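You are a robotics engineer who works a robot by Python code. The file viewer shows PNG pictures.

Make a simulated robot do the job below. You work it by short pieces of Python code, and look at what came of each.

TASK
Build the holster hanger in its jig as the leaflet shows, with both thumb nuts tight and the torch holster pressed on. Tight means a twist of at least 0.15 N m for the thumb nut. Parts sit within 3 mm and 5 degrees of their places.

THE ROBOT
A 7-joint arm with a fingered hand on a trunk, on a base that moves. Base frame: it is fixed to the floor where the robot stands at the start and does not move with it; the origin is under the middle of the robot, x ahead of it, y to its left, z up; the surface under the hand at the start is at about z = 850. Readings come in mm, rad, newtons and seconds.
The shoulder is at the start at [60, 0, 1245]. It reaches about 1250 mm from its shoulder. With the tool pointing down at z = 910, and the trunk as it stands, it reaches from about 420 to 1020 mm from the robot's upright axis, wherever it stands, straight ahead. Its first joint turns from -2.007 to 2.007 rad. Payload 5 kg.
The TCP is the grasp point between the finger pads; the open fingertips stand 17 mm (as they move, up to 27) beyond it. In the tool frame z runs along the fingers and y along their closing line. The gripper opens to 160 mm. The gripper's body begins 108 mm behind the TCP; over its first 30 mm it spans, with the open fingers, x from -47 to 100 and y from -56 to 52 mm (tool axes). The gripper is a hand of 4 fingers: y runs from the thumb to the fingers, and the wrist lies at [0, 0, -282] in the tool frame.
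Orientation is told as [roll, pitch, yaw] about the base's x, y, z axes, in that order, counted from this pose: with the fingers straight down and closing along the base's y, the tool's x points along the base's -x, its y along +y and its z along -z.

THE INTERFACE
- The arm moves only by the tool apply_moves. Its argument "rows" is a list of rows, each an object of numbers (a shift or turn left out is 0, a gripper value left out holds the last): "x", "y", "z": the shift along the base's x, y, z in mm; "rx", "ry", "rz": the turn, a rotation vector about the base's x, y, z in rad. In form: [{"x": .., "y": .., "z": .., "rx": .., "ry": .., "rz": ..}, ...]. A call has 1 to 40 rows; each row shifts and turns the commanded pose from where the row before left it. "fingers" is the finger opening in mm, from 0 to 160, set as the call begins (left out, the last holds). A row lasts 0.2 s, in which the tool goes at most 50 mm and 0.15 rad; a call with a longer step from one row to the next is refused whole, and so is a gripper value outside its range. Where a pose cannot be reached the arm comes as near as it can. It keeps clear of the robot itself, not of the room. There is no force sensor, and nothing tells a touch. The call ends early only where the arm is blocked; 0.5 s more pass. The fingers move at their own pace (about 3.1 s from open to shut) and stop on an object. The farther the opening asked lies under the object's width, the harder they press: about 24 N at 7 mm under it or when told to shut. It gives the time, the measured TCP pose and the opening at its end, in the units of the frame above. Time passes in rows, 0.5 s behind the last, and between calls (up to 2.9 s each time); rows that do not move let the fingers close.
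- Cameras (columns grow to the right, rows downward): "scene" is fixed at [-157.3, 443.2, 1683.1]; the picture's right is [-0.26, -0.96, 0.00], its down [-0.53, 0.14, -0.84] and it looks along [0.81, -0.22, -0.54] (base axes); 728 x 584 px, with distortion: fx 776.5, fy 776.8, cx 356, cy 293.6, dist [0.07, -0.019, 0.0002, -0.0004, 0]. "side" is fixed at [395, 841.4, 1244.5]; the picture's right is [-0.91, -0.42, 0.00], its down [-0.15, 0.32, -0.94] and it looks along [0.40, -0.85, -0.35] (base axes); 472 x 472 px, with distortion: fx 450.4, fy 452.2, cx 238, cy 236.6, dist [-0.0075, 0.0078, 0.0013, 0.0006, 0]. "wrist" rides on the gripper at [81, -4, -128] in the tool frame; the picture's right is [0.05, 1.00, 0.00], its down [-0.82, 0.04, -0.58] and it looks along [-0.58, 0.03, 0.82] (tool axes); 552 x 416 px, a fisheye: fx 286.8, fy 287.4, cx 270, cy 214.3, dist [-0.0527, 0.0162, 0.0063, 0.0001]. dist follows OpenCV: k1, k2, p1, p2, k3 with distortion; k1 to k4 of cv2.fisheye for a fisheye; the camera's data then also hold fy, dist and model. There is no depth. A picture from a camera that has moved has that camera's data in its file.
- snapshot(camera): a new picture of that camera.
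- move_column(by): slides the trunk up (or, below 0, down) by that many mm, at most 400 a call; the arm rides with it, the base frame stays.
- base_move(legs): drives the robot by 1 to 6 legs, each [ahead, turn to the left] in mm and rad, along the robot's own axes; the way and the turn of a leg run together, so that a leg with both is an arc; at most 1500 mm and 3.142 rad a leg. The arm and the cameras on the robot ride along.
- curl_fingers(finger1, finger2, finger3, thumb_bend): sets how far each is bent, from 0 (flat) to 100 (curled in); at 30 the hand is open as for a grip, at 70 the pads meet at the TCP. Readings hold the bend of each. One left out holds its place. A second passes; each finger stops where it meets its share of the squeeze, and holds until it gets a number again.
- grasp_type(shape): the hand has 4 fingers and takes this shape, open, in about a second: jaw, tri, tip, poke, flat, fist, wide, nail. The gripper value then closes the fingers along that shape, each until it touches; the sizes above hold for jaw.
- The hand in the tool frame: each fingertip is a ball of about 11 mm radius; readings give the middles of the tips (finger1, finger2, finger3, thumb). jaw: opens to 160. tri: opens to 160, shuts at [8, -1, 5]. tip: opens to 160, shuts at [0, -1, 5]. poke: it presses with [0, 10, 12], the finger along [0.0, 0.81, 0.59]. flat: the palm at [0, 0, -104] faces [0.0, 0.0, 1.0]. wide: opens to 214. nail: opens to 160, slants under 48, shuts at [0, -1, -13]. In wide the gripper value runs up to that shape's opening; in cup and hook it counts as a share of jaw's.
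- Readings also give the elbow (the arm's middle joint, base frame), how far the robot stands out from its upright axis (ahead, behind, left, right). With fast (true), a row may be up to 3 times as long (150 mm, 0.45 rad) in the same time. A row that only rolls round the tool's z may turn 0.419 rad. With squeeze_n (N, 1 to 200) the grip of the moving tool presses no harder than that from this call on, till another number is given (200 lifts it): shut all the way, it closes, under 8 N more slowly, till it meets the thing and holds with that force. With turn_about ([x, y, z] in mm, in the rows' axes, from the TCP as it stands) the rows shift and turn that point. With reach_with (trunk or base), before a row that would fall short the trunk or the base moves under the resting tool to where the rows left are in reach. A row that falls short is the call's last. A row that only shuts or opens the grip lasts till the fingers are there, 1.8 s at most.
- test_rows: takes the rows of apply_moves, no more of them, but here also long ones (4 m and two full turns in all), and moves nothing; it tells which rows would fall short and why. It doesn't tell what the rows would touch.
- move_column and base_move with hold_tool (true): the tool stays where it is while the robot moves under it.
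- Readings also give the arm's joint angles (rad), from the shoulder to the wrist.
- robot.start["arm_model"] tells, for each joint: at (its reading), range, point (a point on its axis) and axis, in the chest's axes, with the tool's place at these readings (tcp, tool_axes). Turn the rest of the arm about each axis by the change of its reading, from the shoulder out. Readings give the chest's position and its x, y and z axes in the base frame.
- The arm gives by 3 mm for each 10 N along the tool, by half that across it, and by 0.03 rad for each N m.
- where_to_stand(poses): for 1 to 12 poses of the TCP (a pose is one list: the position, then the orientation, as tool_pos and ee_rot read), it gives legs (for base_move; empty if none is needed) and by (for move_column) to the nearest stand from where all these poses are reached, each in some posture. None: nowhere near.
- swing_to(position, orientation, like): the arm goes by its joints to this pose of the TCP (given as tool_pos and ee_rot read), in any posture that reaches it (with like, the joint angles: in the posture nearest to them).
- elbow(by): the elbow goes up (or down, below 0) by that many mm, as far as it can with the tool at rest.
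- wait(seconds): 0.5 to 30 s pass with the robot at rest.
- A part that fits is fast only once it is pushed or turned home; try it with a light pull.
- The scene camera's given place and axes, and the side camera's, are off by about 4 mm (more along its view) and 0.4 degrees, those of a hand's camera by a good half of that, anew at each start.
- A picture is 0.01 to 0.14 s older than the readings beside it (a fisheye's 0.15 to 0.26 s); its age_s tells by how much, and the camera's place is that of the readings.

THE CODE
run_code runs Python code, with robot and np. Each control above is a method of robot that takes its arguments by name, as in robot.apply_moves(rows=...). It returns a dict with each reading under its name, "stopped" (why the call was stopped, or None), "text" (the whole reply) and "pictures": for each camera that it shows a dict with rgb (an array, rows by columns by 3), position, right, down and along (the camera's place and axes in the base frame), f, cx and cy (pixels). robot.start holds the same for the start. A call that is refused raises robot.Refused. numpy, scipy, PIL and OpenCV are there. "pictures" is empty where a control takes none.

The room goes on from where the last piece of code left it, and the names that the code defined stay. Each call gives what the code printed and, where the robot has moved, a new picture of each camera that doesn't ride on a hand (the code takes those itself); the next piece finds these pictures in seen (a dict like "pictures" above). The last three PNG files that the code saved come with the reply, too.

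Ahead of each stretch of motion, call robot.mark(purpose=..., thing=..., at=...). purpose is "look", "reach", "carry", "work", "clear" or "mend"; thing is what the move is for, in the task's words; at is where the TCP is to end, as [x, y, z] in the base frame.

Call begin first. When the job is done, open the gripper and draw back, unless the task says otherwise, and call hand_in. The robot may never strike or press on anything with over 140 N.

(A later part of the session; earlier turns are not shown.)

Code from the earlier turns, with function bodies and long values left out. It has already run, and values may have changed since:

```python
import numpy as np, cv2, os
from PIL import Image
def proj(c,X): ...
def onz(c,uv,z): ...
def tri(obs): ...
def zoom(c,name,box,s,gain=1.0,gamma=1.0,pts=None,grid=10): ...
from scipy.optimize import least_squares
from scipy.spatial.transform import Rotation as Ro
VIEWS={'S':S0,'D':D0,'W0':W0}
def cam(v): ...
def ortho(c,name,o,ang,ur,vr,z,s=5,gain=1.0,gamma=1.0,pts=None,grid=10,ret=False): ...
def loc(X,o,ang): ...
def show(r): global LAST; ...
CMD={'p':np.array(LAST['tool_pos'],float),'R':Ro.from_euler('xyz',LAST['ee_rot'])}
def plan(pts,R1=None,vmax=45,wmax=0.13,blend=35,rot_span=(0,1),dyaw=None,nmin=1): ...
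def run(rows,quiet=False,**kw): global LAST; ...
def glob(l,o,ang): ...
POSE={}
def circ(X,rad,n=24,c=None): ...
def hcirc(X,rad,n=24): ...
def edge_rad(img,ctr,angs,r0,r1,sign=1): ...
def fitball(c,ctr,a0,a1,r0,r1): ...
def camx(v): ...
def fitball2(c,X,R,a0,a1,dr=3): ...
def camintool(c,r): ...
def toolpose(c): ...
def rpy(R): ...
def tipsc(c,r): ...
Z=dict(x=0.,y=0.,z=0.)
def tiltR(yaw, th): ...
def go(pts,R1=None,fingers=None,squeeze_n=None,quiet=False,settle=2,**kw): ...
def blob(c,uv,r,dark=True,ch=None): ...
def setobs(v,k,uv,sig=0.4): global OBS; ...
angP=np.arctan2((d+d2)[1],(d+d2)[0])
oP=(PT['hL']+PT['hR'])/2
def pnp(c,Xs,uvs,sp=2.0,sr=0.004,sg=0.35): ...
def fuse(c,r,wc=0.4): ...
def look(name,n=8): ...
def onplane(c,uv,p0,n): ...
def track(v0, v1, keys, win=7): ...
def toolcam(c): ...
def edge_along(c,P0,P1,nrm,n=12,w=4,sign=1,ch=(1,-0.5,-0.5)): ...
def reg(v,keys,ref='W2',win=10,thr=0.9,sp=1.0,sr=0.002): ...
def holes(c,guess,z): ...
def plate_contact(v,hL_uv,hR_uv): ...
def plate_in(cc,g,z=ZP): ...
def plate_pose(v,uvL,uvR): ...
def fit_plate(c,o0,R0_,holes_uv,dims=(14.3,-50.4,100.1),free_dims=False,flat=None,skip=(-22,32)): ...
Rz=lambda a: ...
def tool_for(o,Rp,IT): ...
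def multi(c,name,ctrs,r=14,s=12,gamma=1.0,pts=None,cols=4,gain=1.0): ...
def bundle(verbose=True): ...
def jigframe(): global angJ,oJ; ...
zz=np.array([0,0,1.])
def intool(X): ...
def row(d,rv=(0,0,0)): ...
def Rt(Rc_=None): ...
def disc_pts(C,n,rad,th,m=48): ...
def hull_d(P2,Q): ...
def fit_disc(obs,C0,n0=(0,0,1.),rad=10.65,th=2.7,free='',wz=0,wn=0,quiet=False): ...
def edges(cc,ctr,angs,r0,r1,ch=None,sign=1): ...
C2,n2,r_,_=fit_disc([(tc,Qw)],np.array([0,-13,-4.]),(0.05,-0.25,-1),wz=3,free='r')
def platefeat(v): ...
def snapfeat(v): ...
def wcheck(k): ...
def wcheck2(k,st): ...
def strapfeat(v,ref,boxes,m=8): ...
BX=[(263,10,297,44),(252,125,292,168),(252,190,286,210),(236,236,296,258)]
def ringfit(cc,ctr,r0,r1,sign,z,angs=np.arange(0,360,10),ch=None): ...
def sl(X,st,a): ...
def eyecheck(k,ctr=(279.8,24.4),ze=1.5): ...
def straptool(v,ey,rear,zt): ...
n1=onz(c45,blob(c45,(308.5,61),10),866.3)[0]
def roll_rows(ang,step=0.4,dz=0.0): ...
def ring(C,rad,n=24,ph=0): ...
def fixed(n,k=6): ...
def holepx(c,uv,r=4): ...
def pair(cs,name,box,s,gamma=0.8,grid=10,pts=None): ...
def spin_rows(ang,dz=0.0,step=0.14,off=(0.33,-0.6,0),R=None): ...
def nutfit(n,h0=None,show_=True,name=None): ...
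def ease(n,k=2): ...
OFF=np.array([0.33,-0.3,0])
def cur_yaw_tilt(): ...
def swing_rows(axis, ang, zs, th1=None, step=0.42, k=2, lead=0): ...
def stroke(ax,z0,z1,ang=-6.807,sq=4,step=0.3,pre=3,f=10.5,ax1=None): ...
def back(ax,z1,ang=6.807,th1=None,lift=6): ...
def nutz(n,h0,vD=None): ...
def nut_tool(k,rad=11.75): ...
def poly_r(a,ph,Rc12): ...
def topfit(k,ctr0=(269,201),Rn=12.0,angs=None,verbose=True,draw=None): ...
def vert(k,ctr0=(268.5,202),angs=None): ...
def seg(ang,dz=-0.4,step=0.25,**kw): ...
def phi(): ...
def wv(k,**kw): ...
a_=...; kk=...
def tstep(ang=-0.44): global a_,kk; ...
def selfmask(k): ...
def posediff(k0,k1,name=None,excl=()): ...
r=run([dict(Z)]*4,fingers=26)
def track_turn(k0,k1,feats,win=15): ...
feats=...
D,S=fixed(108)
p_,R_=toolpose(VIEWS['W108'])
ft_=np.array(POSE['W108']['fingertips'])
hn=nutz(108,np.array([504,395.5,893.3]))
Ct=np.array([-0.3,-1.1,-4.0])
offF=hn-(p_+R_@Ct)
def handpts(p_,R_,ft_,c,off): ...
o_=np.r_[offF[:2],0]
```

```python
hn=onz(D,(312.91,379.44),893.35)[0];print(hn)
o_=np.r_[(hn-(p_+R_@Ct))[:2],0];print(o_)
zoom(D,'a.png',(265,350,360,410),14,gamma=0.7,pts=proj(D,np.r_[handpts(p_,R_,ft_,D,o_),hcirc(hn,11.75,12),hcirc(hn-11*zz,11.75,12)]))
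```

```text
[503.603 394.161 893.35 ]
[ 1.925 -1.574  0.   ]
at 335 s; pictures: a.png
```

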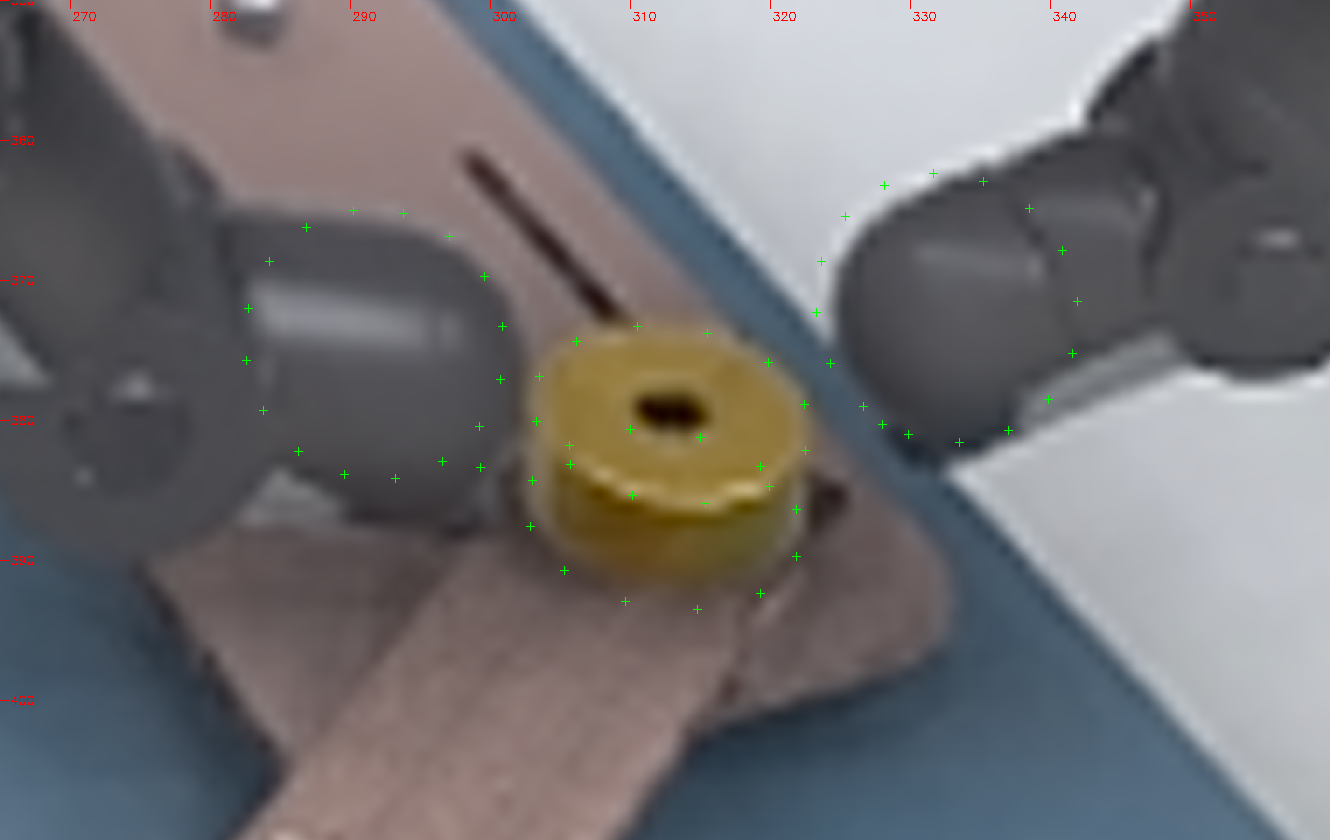

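```python
robot.mark(purpose='work',thing='thumb nut',at=[501.5,395,885.5])
z0=CMD['p'][2];AX=np.array([501.6,395.0])
r=run(swing_rows(AX,0.75,lambda f,g:z0-4.0*g,th1=0.06,step=0.14,k=1,lead=1)+[dict(Z)]*4,fingers=31)
look('W109');vert('W109',ctr0=(268,208));print(phi())
D,S=fixed(109)
pair([cam('D108'),cam('D109')],'a.png',(265,350,355,420),8)
pair([cam('W108'),cam('W109')],'c.png',(200,140,330,250),5)
```

```text
t 337.8 pos [501.0, 395.8, 884.6] rot [0.064, -0.003, 2.801] w 29.7 stop None
  tips [[30.2, 124.7, -14.7], [-0.3, 25.6, -13.0], [-30.4, 123.5, -13.4], [0.2, -28.2, -14.0]] bend [2.0, 67.0, 2.0, 52.0] 
  q [-0.595, 1.049, 0.833, 1.817, -1.019, 0.853, -2.388]
  cmd [501.2 394.8 880.2] [0.06  0.    2.807] err [-0.2  1.   4.4]
W109 tool [500.28 395.17 884.46] [ 0.062 -0.003  2.802] minus cmd [-0.91  0.35  4.26] cam minus read [-1.81 -1.57 -0.35] [-0.003 -0.     0.002]
W109 top in tool [-0.33  0.49 -6.34] vertex rel tool x 21.7 world 2.3 mad 0.07 world top [499.9 395.2 890.8]
294.04896021313243
at 338 s; pictures: scene, side, a.png, c.png
```

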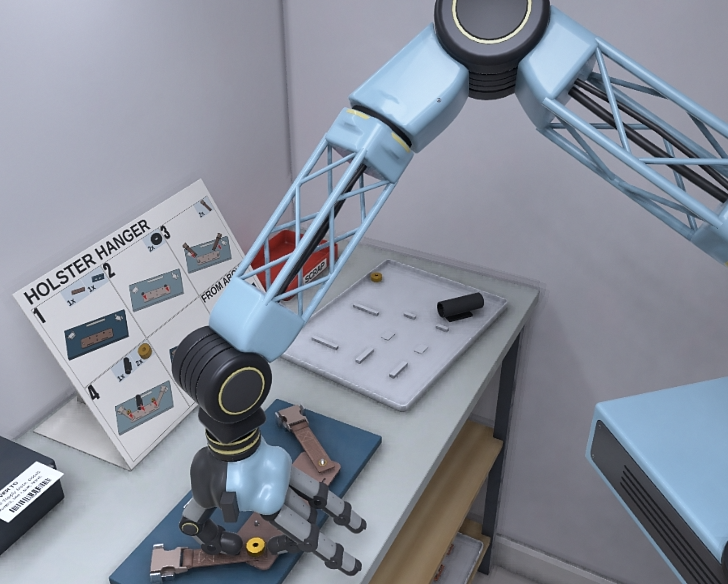

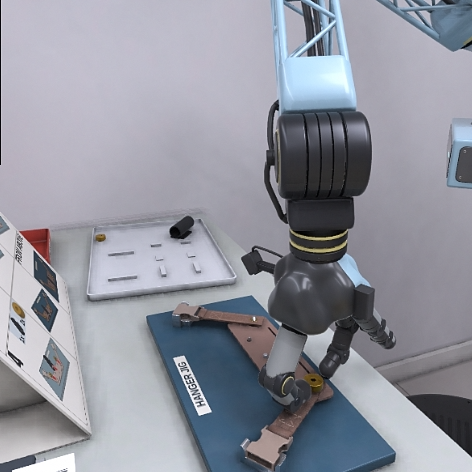

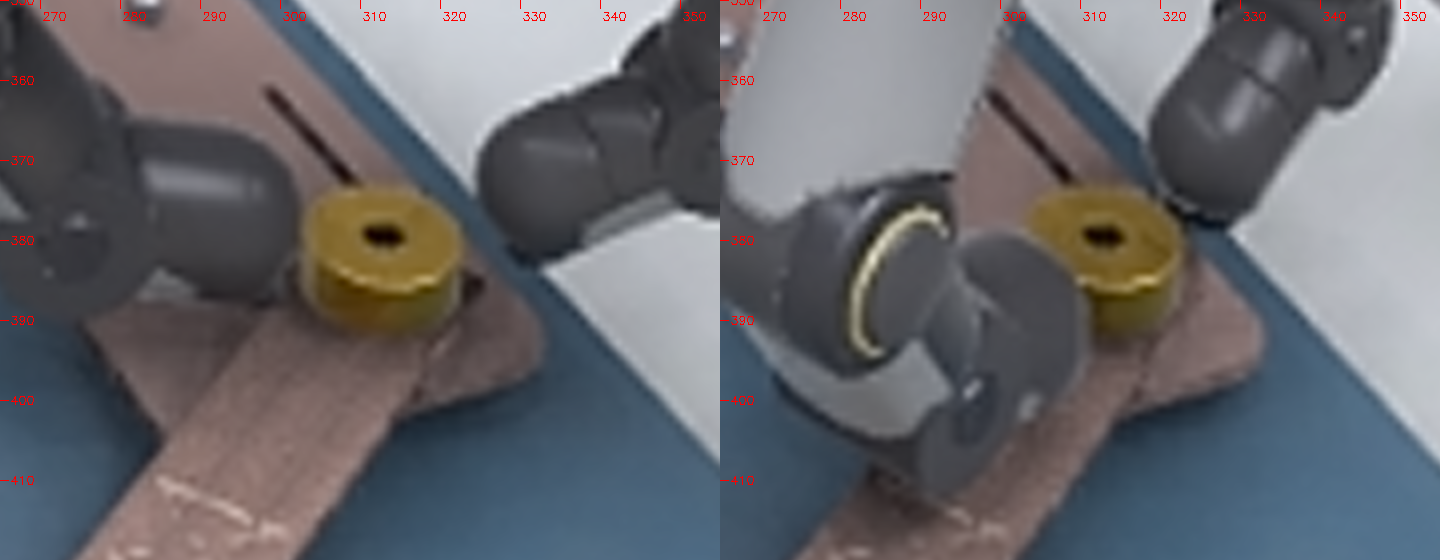

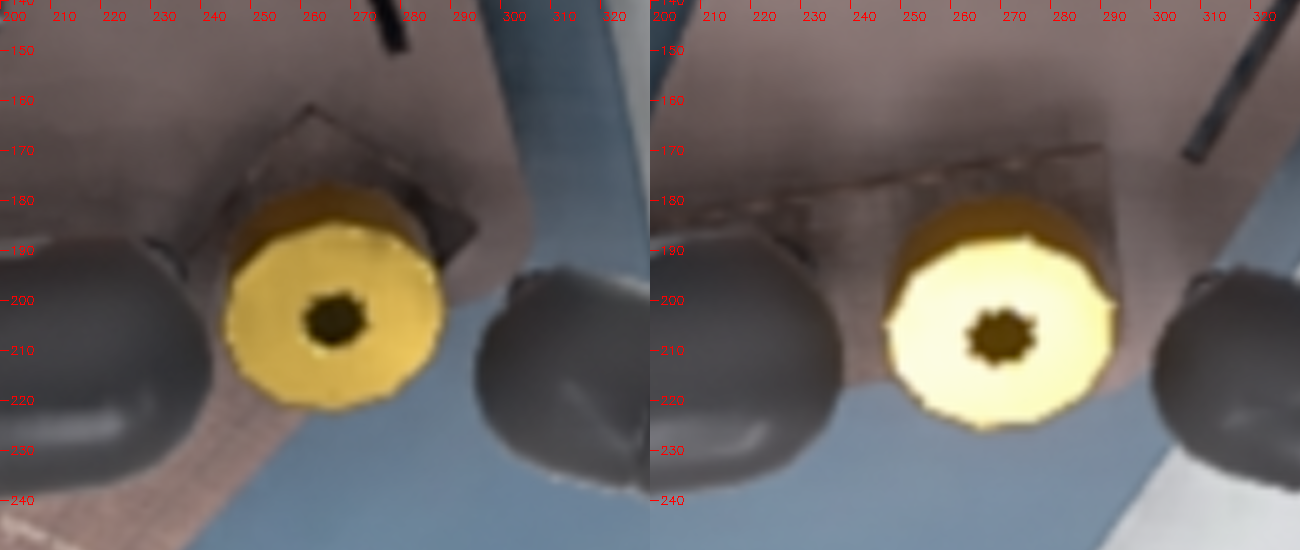

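```python
part2=np.r_[np.arange(70,111,3),np.arange(220,321,3)]
def wv(k,**kw):
    v,C=vert(k,angs=part2,ctr0=(268.5,206));p_,R_=toolpose(VIEWS[k]);return (v+np.degrees(rpy(R_)[2]))%30
def tstep(ang=-0.44,pre=0,**kw):
    global kk,a_
    kk+=1;z0=CMD['p'][2]
    r=run([dict(Z)]*pre+swing_rows((CMD['p']+Rt()@OFF)[:2],ang,lambda f,g:z0,step=0.14,k=1)+[dict(Z)]*4,**kw)
    look('W%d'%kk);b_=wv('W%d'%kk);d_=(a_-b_+2.5)%30-2.5;a_=b_
    e_=(rpy(toolpose(VIEWS['W%d'%kk])[1])[2]-cur_yaw_tilt()[0]+np.pi)%(2*np.pi)-np.pi
    print('phi',round(phi()),'nut turned',round(d_,1),'yaw lag',round(e_,4));return d_,e_
kk=109;a_=2.3
d_,e_=tstep(pre=6,fingers=5,squeeze_n=24)
pair([cam('W%d'%i) for i in range(109,kk+1)],'c.png',(230,170,310,240),8)
```

```text
t 341.6 pos [499.3, 396.1, 885.6] rot [0.064, 0.0, 2.366] w 14.9 stop None
  tips [[29.4, 93.7, 3.0], [0.5, 17.9, -11.6], [-30.4, 95.2, 3.6], [-0.3, -21.1, -13.4]] bend [27.0, 72.0, 26.0, 57.0] 
  q [-0.623, 1.012, 0.773, 1.82, -0.942, 0.792, -2.007]
  cmd [501.2 395.  880.2] [0.06  0.    2.367] err [-1.9  1.1  5.4]
W110 tool [498.55 396.62 886.25] [ 0.061 -0.001  2.367] minus cmd [-2.6   1.6   6.05] cam minus read [-1.86  1.29  1.63] [-0.004 -0.002  0.002]
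W110 top in tool [ 1.78  0.   -4.67] vertex rel tool x 15.1 world 0.7 mad 0.047 world top [500.  395.6 890.9]
phi 269 nut turned 1.6 yaw lag 0.0001
at 342 s; pictures: scene, side, c.png
```

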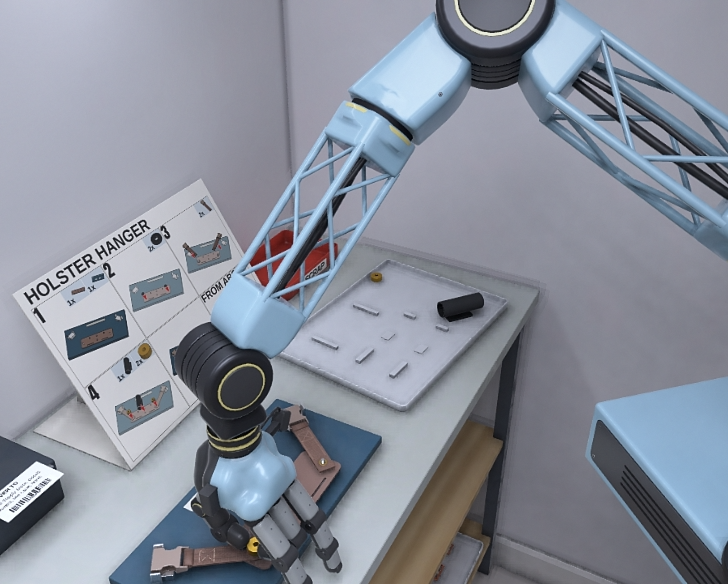

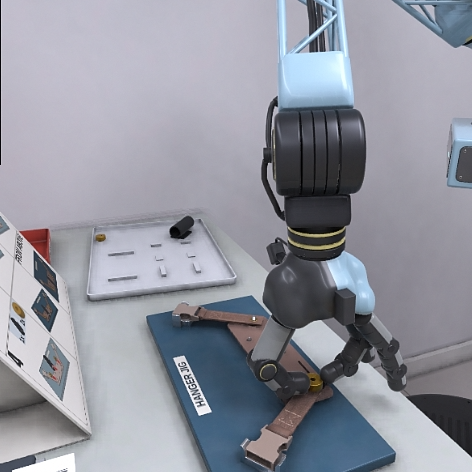

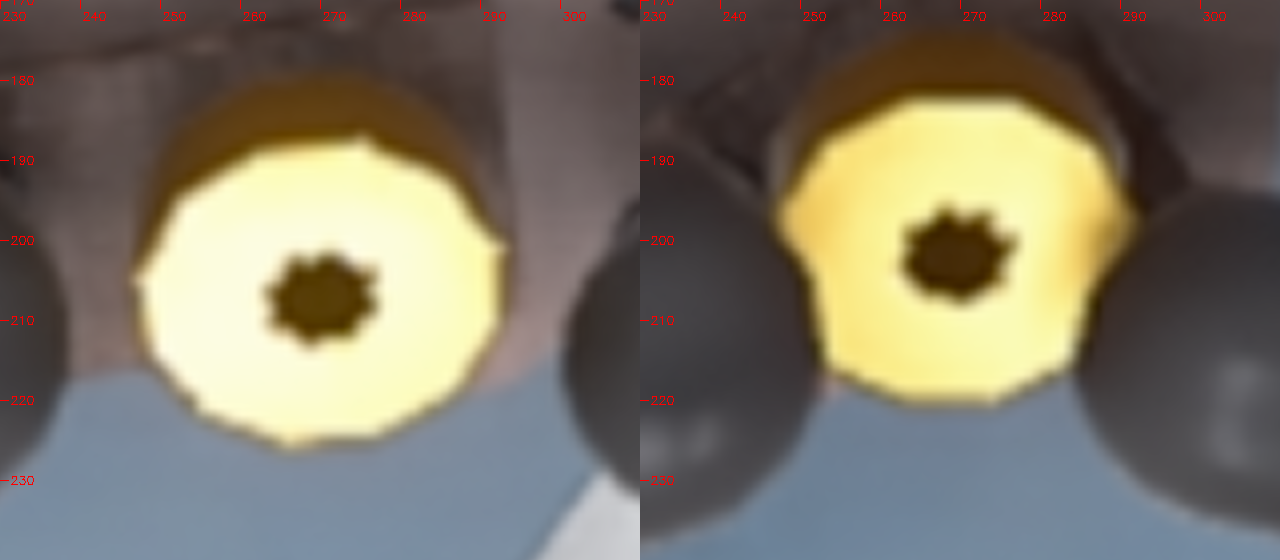

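```python
d_,e_=tstep()
pair([cam('W%d'%i) for i in range(110,kk+1)],'c.png',(230,170,310,240),8)
D,S=fixed(kk)
pair([cam('D108'),cam('D%d'%kk)],'a.png',(265,350,355,420),8)
```

```text
t 343.5 pos [501.0, 396.6, 887.5] rot [0.059, -0.003, 1.936] w 14.8 stop None
  tips [[29.4, 93.7, 3.0], [0.5, 17.9, -11.6], [-30.4, 95.2, 3.6], [-0.3, -21.1, -13.4]] bend [27.0, 72.0, 26.0, 57.0] 
  q [-0.66, 0.967, 0.696, 1.834, -0.852, 0.71, -1.644]
  cmd [501.2 395.2 880.2] [0.06  0.    1.927] err [-0.2  1.4  7.3]
W111 tool [501.11 397.03 887.51] [ 0.059 -0.004  1.936] minus cmd [-0.09  1.83  7.31] cam minus read [0.27 1.08 0.02] [-0.001 -0.002 -0.   ]
W111 top in tool [ 1.65 -0.23 -4.57] vertex rel tool x 27.9 world 18.8 mad 0.056 world top [502.2 395.6 892.1]
phi 244 nut turned 11.9 yaw lag 0.0089
at 344 s; pictures: scene, side, c.png, a.png
```

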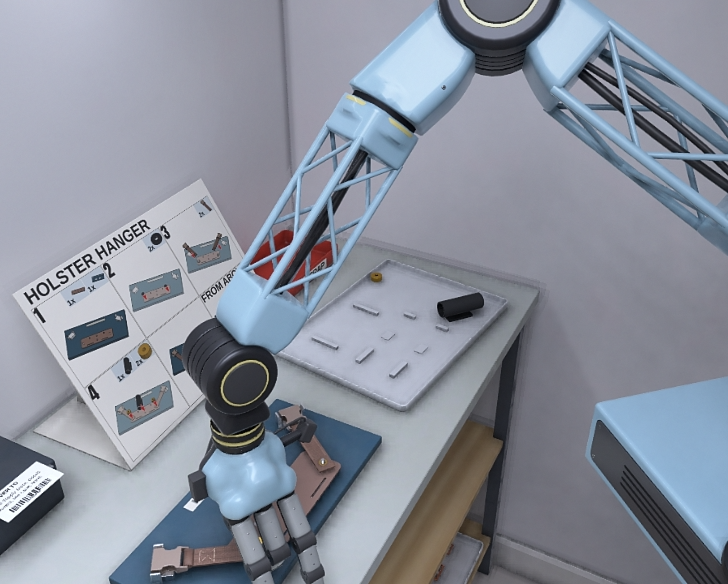

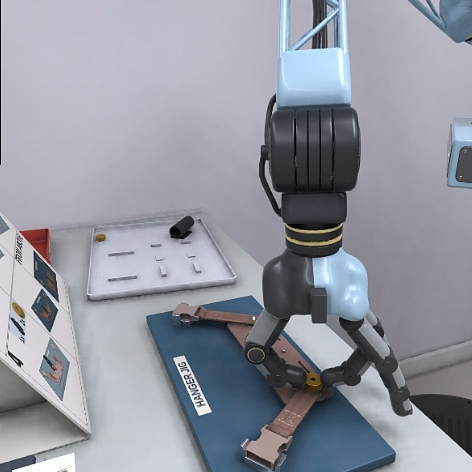

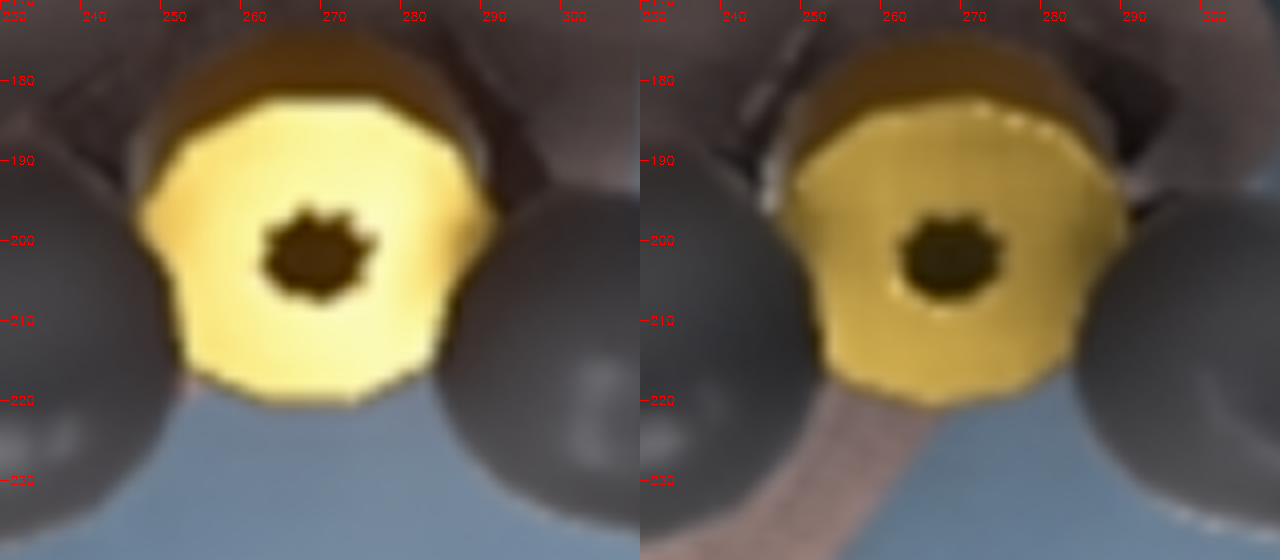

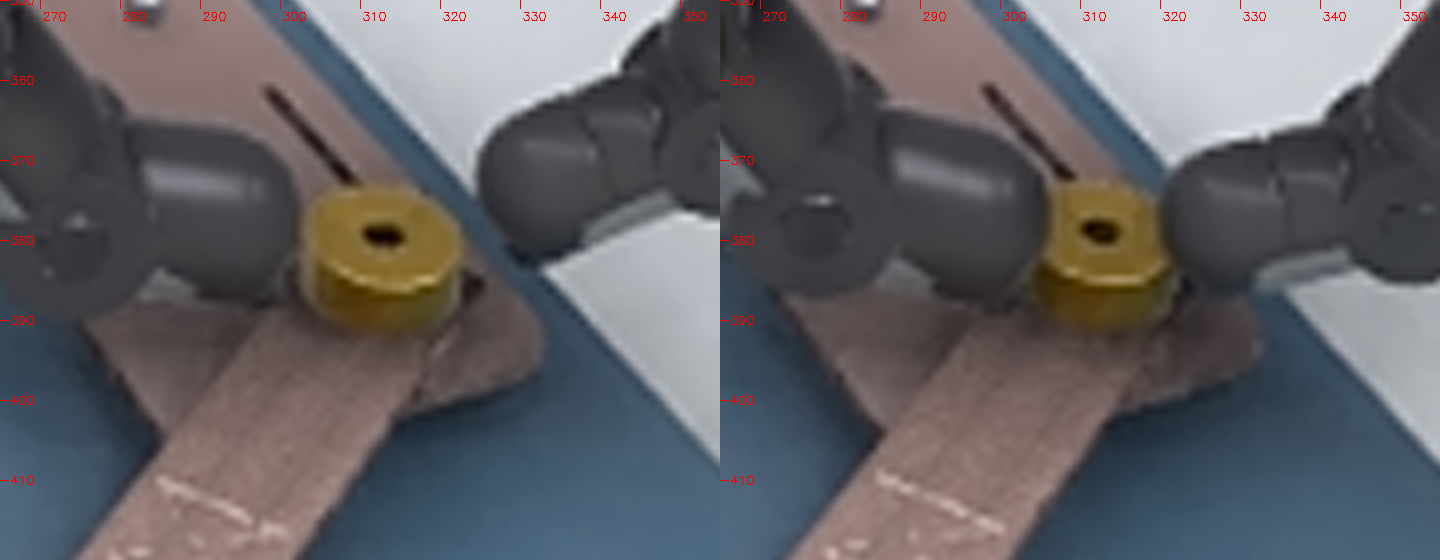

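```python
r=run([dict(Z)]*4,fingers=28);kk=112;look('W112');vert('W112',ctr0=(268,205))
for k in ('W110','W111','W112'): print(k,POSE[k]['ee_rot'],POSE[k]['joint angles'])
Image.fromarray(np.clip(cam('W111')['rgb'],0,255).astype(np.uint8)).resize((1104,832)).save('a.png')
D,S=fixed(112)
pair([cam('D111'),cam('D112')],'b.png',(235,350,345,472),6)
```

```text
t 345.6 pos [500.8, 393.9, 883.6] rot [0.061, 0.0, 1.922] w 28.0 stop None
  tips [[30.1, 124.8, -14.7], [0.3, 24.4, -11.9], [-29.9, 124.5, -14.6], [-0.1, -27.1, -13.5]] bend [2.0, 68.0, 2.0, 53.0] 
  q [-0.66, 0.969, 0.693, 1.836, -0.85, 0.707, -1.634]
  cmd [501.2 395.2 880.2] [0.06  0.    1.927] err [-0.4 -1.3  3.4]
W112 tool [500.73 393.74 884.03] [ 0.062 -0.001  1.922] minus cmd [-0.47 -1.46  3.83] cam minus read [-0.17 -0.39  1.08] [ 0.001 -0.001  0.   ]
W112 top in tool [-1.2  -0.98 -6.65] vertex rel tool x 28.7 world 18.8 mad 0.05 world top [501.6 395.3 890.6]
W110 [0.064, 0.0, 2.366] [-0.623, 1.012, 0.773, 1.82, -0.942, 0.792, -2.007]
W111 [0.059, -0.003, 1.936] [-0.66, 0.967, 0.696, 1.834, -0.852, 0.71, -1.644]
W112 [0.061, 0.0, 1.922] [-0.66, 0.969, 0.693, 1.836, -0.85, 0.707, -1.634]
at 346 s; pictures: scene, side, a.png, b.png
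```

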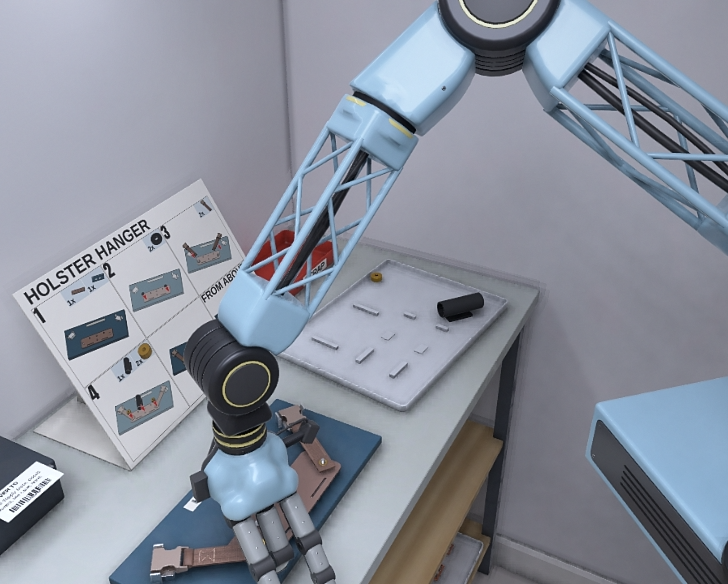

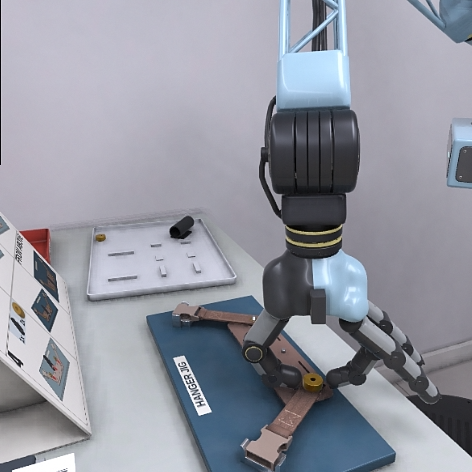

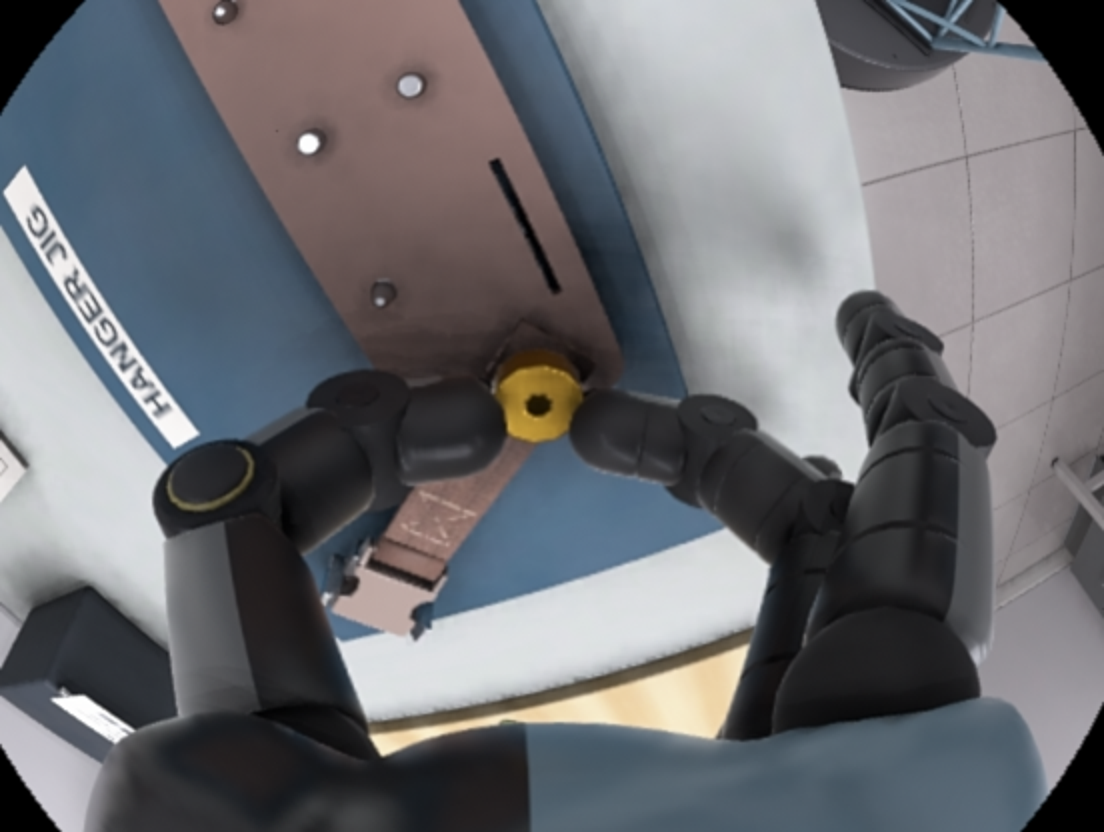

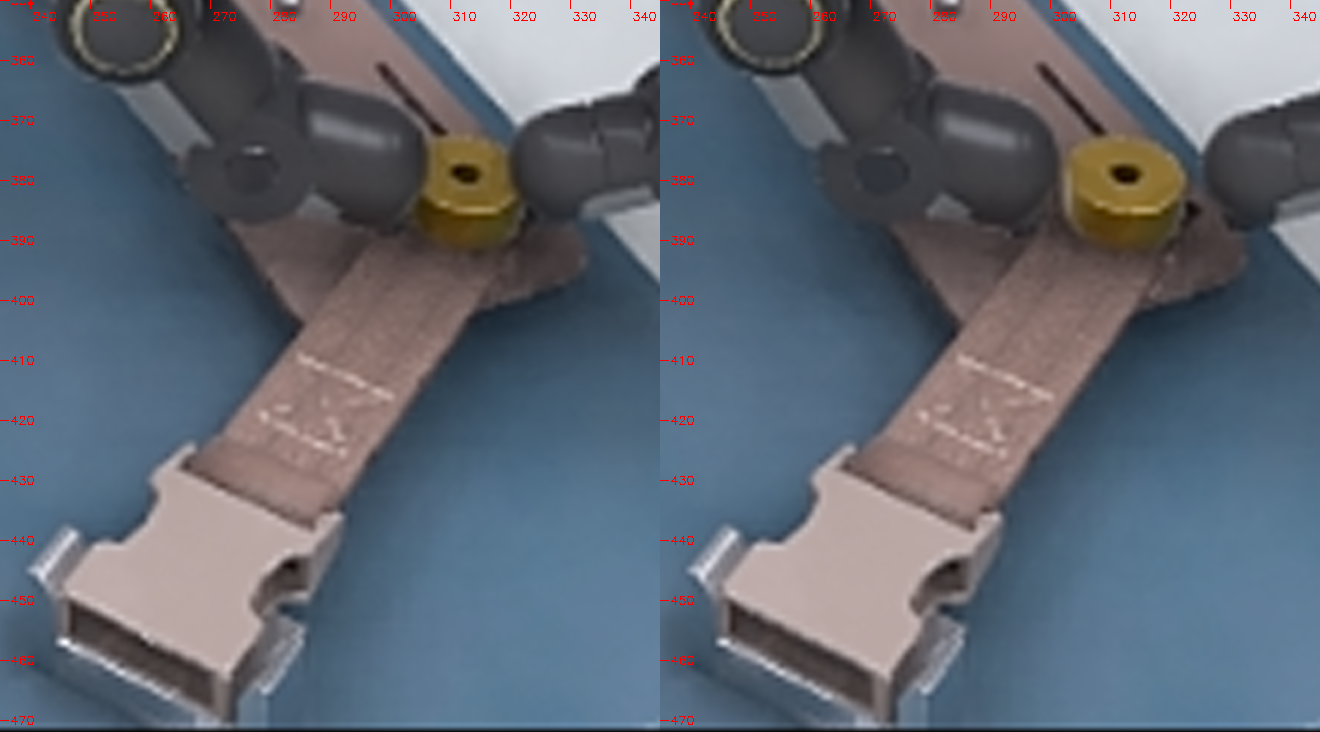

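```python
feats=[(11,87,866),(22,112,866),(40,145,866),(60,178,866),(78,203,866),(96,216,866),(88,221,866),(41,296,900),(3,335,900),(30,347,900),(484,78,0),(486,165,0),(535,139,0),(466,20,200),(498,24,400),(10,232,870),(254,362,860)]
track_turn('W111','W112',feats)
print('n2',n2,loc(n2,oP,angP),'n1',n1,loc(n1,oP,angP))
S=cam('S112');D=cam('D112')
zoom(S,'a.png',(350,250,410,300),14,pts=proj(S,n2))
zoom(D,'b.png',(80,215,130,255),16,pts=proj(D,n2))
for k in VIEWS:
    if k[0]=='W' and k[1:].isdigit():
        c=cam(k);q_=proj(c,n2)[0];d=np.linalg.norm(n2-c['position'])
        if 20<q_[0]<530 and 10<q_[1]<330 and d<330 and (n2-c['position'])@c['along']>0: print(k,q_.round(0),round(d))
```

```text
shift [-3.84 -2.41 -0.49] turn [-0.0168 -0.0098 -0.0239] sd [0.0224 0.0196 0.0176] res [ 0.16  0.49  1.15  5.42  4.6   0.79  1.12  1.8   0.81  0.18  0.45 80.18  1.55  0.88  1.31  0.74  2.21]
n2 [ 0.071 -0.171 -0.983] [-502.138 -874.106   -0.983] n1 [1032.185    8.125  866.3  ] [145.789 -70.664 866.3  ]
at 346 s; pictures: a.png, b.png
```

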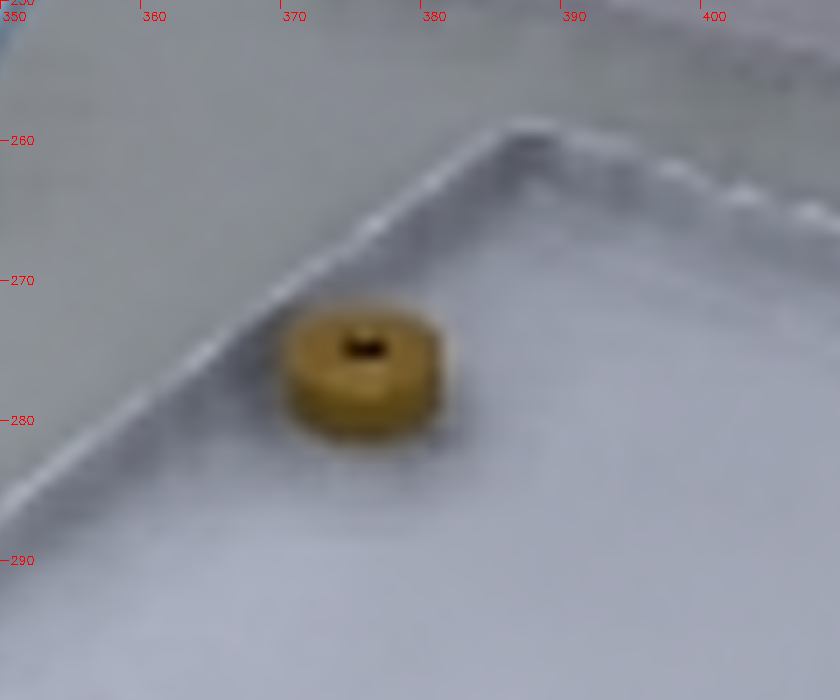

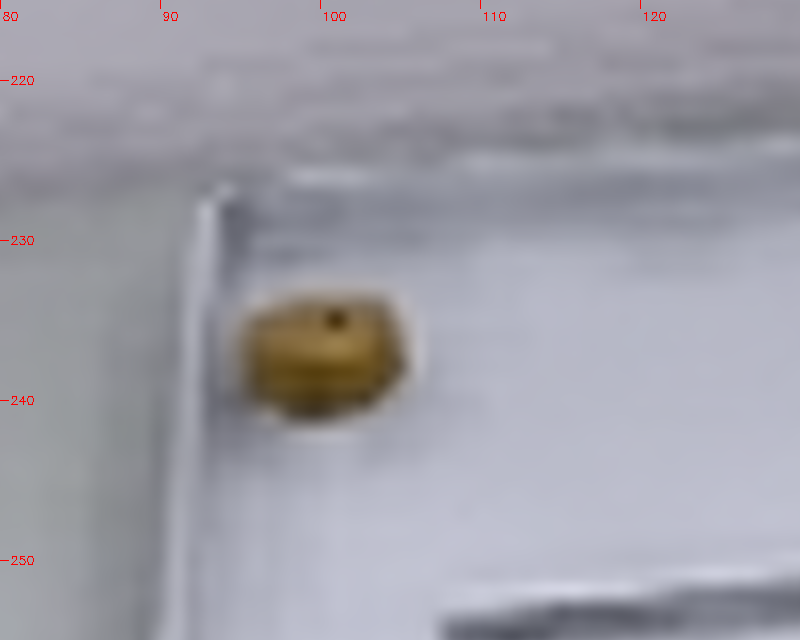

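```python
f2=[f for i,f in enumerate(feats) if i not in (3,4,11)]
track_turn('W111','W112',f2,win=21)
N2=glob([170,30,865.4],oP,angP);print(N2)
X,e=tri([(S,(376,274.8)),(D,(100.7,235.2))]);print('fixed',X,e,loc(X,oP,angP))
cand=[]
for k in VIEWS:
    if k[0]=='W' and k[1:].isdigit():
        c=cam(k);q_=proj(c,N2)[0];d=np.linalg.norm(N2-c['position'])
        if 20<q_[0]<530 and 10<q_[1]<350 and d<330 and (N2-c['position'])@c['along']>0: cand.append((k,q_));print(k,q_.round(0),round(d))
ims=[]
for k,q_ in cand[-12:]:
    u,v=int(q_[0]),int(q_[1]);zoom(cam(k),'_t.png',(u-28,v-28,u+28,v+28),6,pts=q_);im=np.array(Image.open('_t.png'));cv2.putText(im,k,(150,330),0,0.7,(255,255,0),2);ims.append(im)
os.remove('_t.png')
while len(ims)%4: ims.append(0*ims[0])
Image.fromarray(np.vstack([np.hstack(ims[i:i+4]) for i in range(0,len(ims),4)])).save('a.png')
```

```text
shift [-0.67 -2.92 -1.71] turn [-0.0062 -0.0004 -0.0149] sd [0.0031 0.0026 0.0026] res [0.21 0.11 0.2  2.34 2.27 0.82 0.86 0.61 0.06 0.22 0.08 0.18 0.14 1.18]
[1125.383   53.22   865.4  ]
fixed [1123.25    53.398  866.675] [array([0.09, 0.18]), array([-0.16, -0.17])] [168.511  28.463 866.675]
W2 [306. 324.] 305
W3 [308. 341.] 294
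W4 [303. 315.] 311
W5 [292. 345.] 290
W6 [293. 343.] 291
W7 [291. 324.] 302
W8 [291. 311.] 313
W9 [267. 325.] 298
W10 [269. 335.] 294
W11 [270. 335.] 293
W12 [269. 336.] 293
W13 [269. 336.] 293
W14 [266. 314.] 308
W15 [307. 308.] 312
W16 [308. 338.] 291
W17 [309. 346.] 286
W18 [309. 344.] 288
W19 [317. 349.] 288
W21 [315. 332.] 298
W22 [314. 327.] 301
W23 [312. 346.] 289
W25 [311. 342.] 290
W26 [311. 342.] 290
W44 [449. 110.] 200
W45 [483. 133.] 171
W46 [483. 132.] 171
W58 [387. 333.] 321
W67 [382. 328.] 322
W68 [374. 341.] 316
W69 [374. 347.] 313
W70 [373. 337.] 318
W75 [187. 281.] 230
W76 [184. 298.] 216
W77 [183. 298.] 217
W78 [189. 276.] 230
at 346 s; pictures: a.png
```

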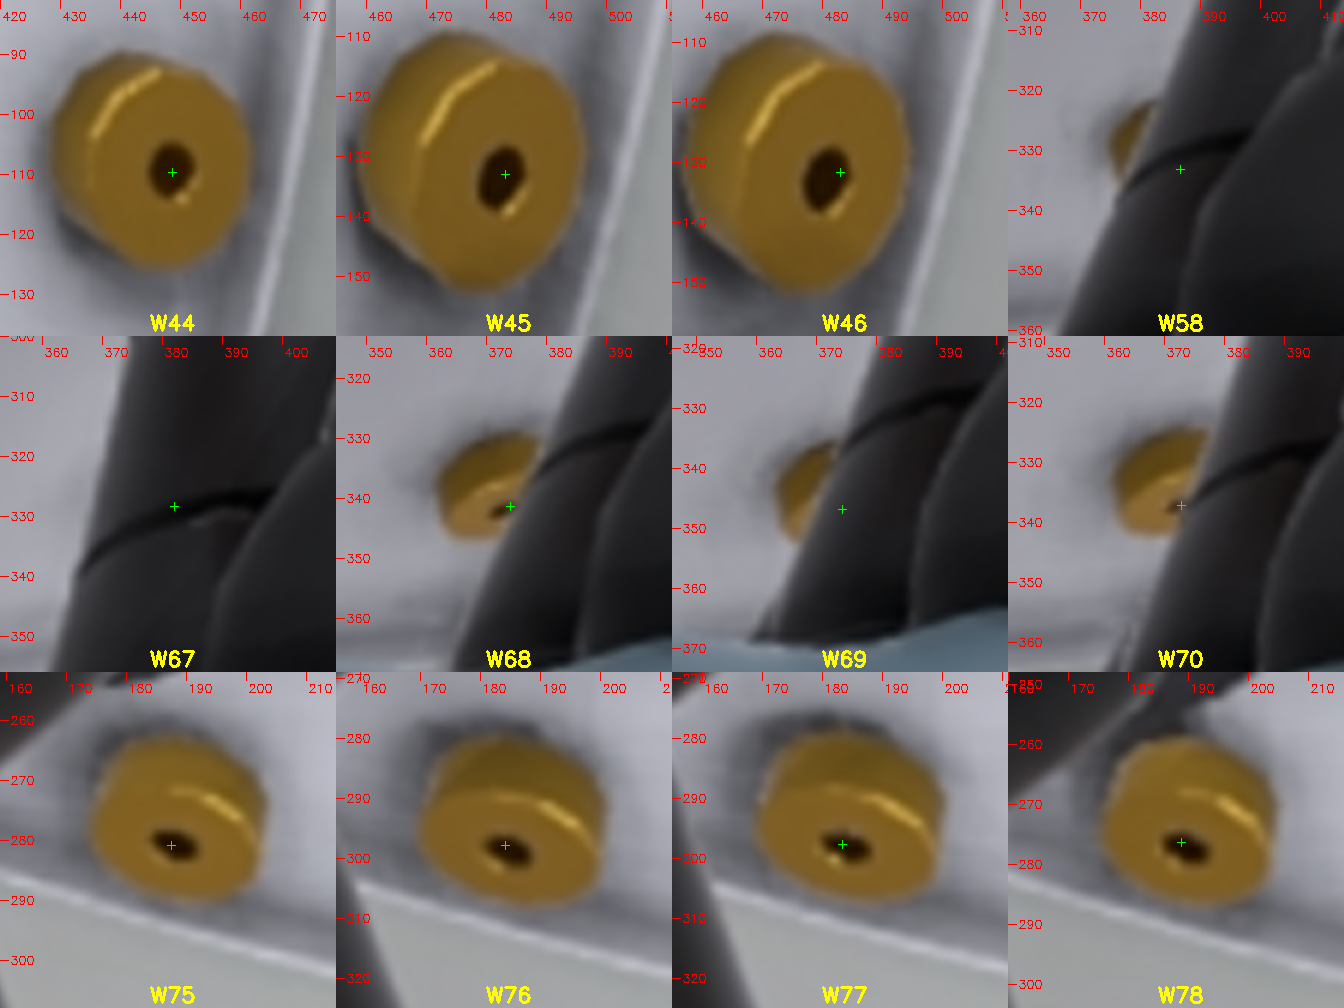

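```python
obs=[]
for k in ['W44','W45','W75','W76','W77','W78']:
    c=cam(k);q_=blob(c,proj(c,N2)[0],6.5);obs.append((c,q_));print(k,q_,onz(c,q_,865.4)[0])
X,e=tri(obs);print(X,e,loc(X,oP,angP));N2=X.copy()
print('n1 pick',VIEWS['W76']['cmd'][0],toolpose(VIEWS['W76'])[0],toolpose(VIEWS['W77'])[0],n1,POSE['W76']['joint angles'])
S=cam('S97');zoom(S,'a.png',(235,205,415,325),6)
ortho(cam('W44'),'b.png',oP,angP,(-40,260),(-40,200),865,s=3,grid=20)
print(BX)
```

```text
W44 [448.391 109.138] [1124.952   53.223  865.4  ]
W45 [482.391 133.487] [1125.27    52.628  865.4  ]
W75 [188.206 280.813] [1124.791   53.414  865.4  ]
W76 [184.878 298.766] [1125.613   54.38   865.4  ]
W77 [184.233 298.155] [1125.009   53.946  865.4  ]
W78 [189.71  277.341] [1125.448   54.523  865.4  ]
[1123.357   52.275  867.406] [array([-0.47,  0.08]), array([ 0.52, -0.54]), array([0.04, 0.53]), array([ 0.02, -0.22]), array([-0.21,  0.3 ]), array([-0.17, -0.59])] [169.447  27.834 867.406]
n1 pick [1032.499    9.555  860.785] [1031.898    9.998  862.078] [1030.917    9.941  862.788] [1032.185    8.125  866.3  ] [0.051, 1.103, 0.492, 1.389, -0.593, 0.813, -1.957]
[(263, 10, 297, 44), (252, 125, 292, 168), (252, 190, 286, 210), (236, 236, 296, 258)]
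at 346 s; pictures: a.png, b.png
```

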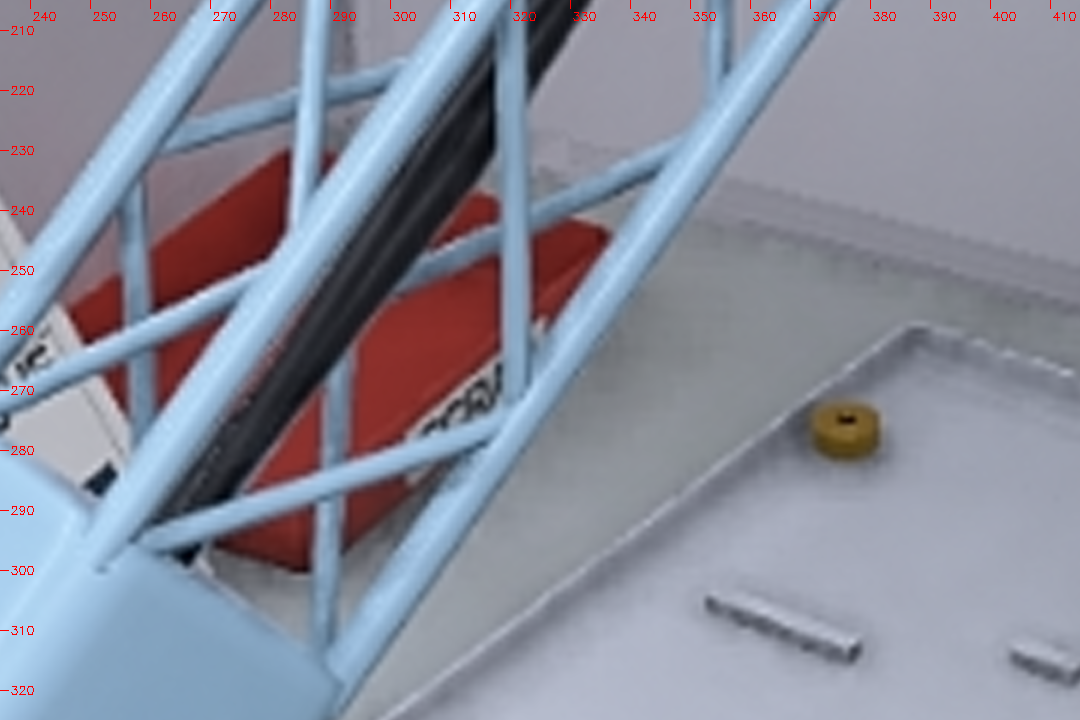

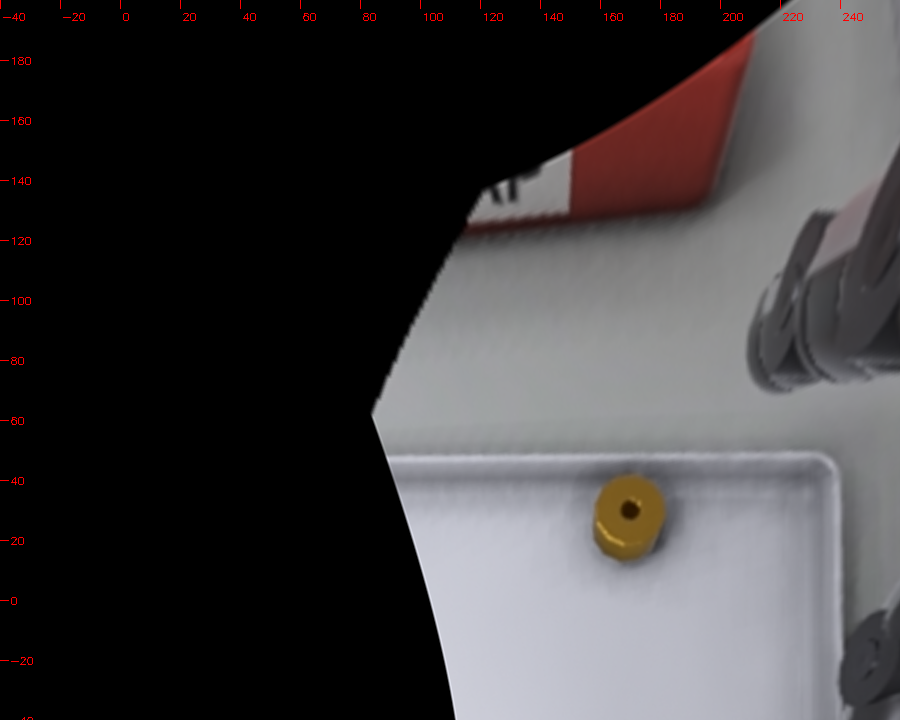

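```python
N2=np.array([1124.4,53.0,866.3])
yP=angP+np.radians(90);R1=tiltR(yP,0.06)
tgt=N2-Rt(R1)@np.array([0.0,-0.6,-3.8]);print(tgt)
hov=np.r_[tgt[:2],878.0]
robot.mark(purpose='reach',thing='thumb nut',at=tgt.round(1).tolist())
p0=CMD['p'].copy()
pts=[p0+[0,0,25],p0+[45,-30,55],hov+[-45,22,55],hov+[0,0,22],hov]
rows=plan(pts,R1,rot_span=(0.06,0.92),blend=30)+[dict(Z)]*4
print(len(rows),robot.test_rows(rows=rows)['text'])
r=run(rows,fingers=25,squeeze_n=4.5)
look('W113');c=cam('W113')
zoom(c,'a.png',(190,110,350,270),6,pts=proj(c,np.r_[[N2],hcirc(N2,11.75,12)]))
```

```text
[1123.876   53.639  862.543]
23 every row is in reach
fingertips at the last pose, as now bent (base frame): [[1022.0, 129.0, 905.0], [1109.0, 70.0, 896.0], [1069.0, 167.0, 905.0], [1141.0, 31.0, 895.0]]
t 350.3 pos [1124.0, 54.1, 881.3] rot [0.06, 0.002, 0.686] w 25.3 stop None
  tips [[30.1, 124.8, -14.7], [0.4, 23.6, -11.9], [-30.6, 125.2, -14.2], [0.1, -26.3, -13.8]] bend [1.0, 69.0, 1.0, 54.0] 
  q [-0.031, 1.265, 0.524, 0.951, -0.511, 1.059, -1.751]
  cmd [1123.9   53.6  878. ] [0.06  0.    0.687] err [0.1 0.5 3.3]
W113 tool [1123.48   53.34  881.64] [0.061 0.001 0.686] minus cmd [-0.39 -0.3   3.64] cam minus read [-1.3  -1.91  0.85] [ 0.002 -0.001  0.001]
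at 350 s; pictures: scene, side, a.png
```

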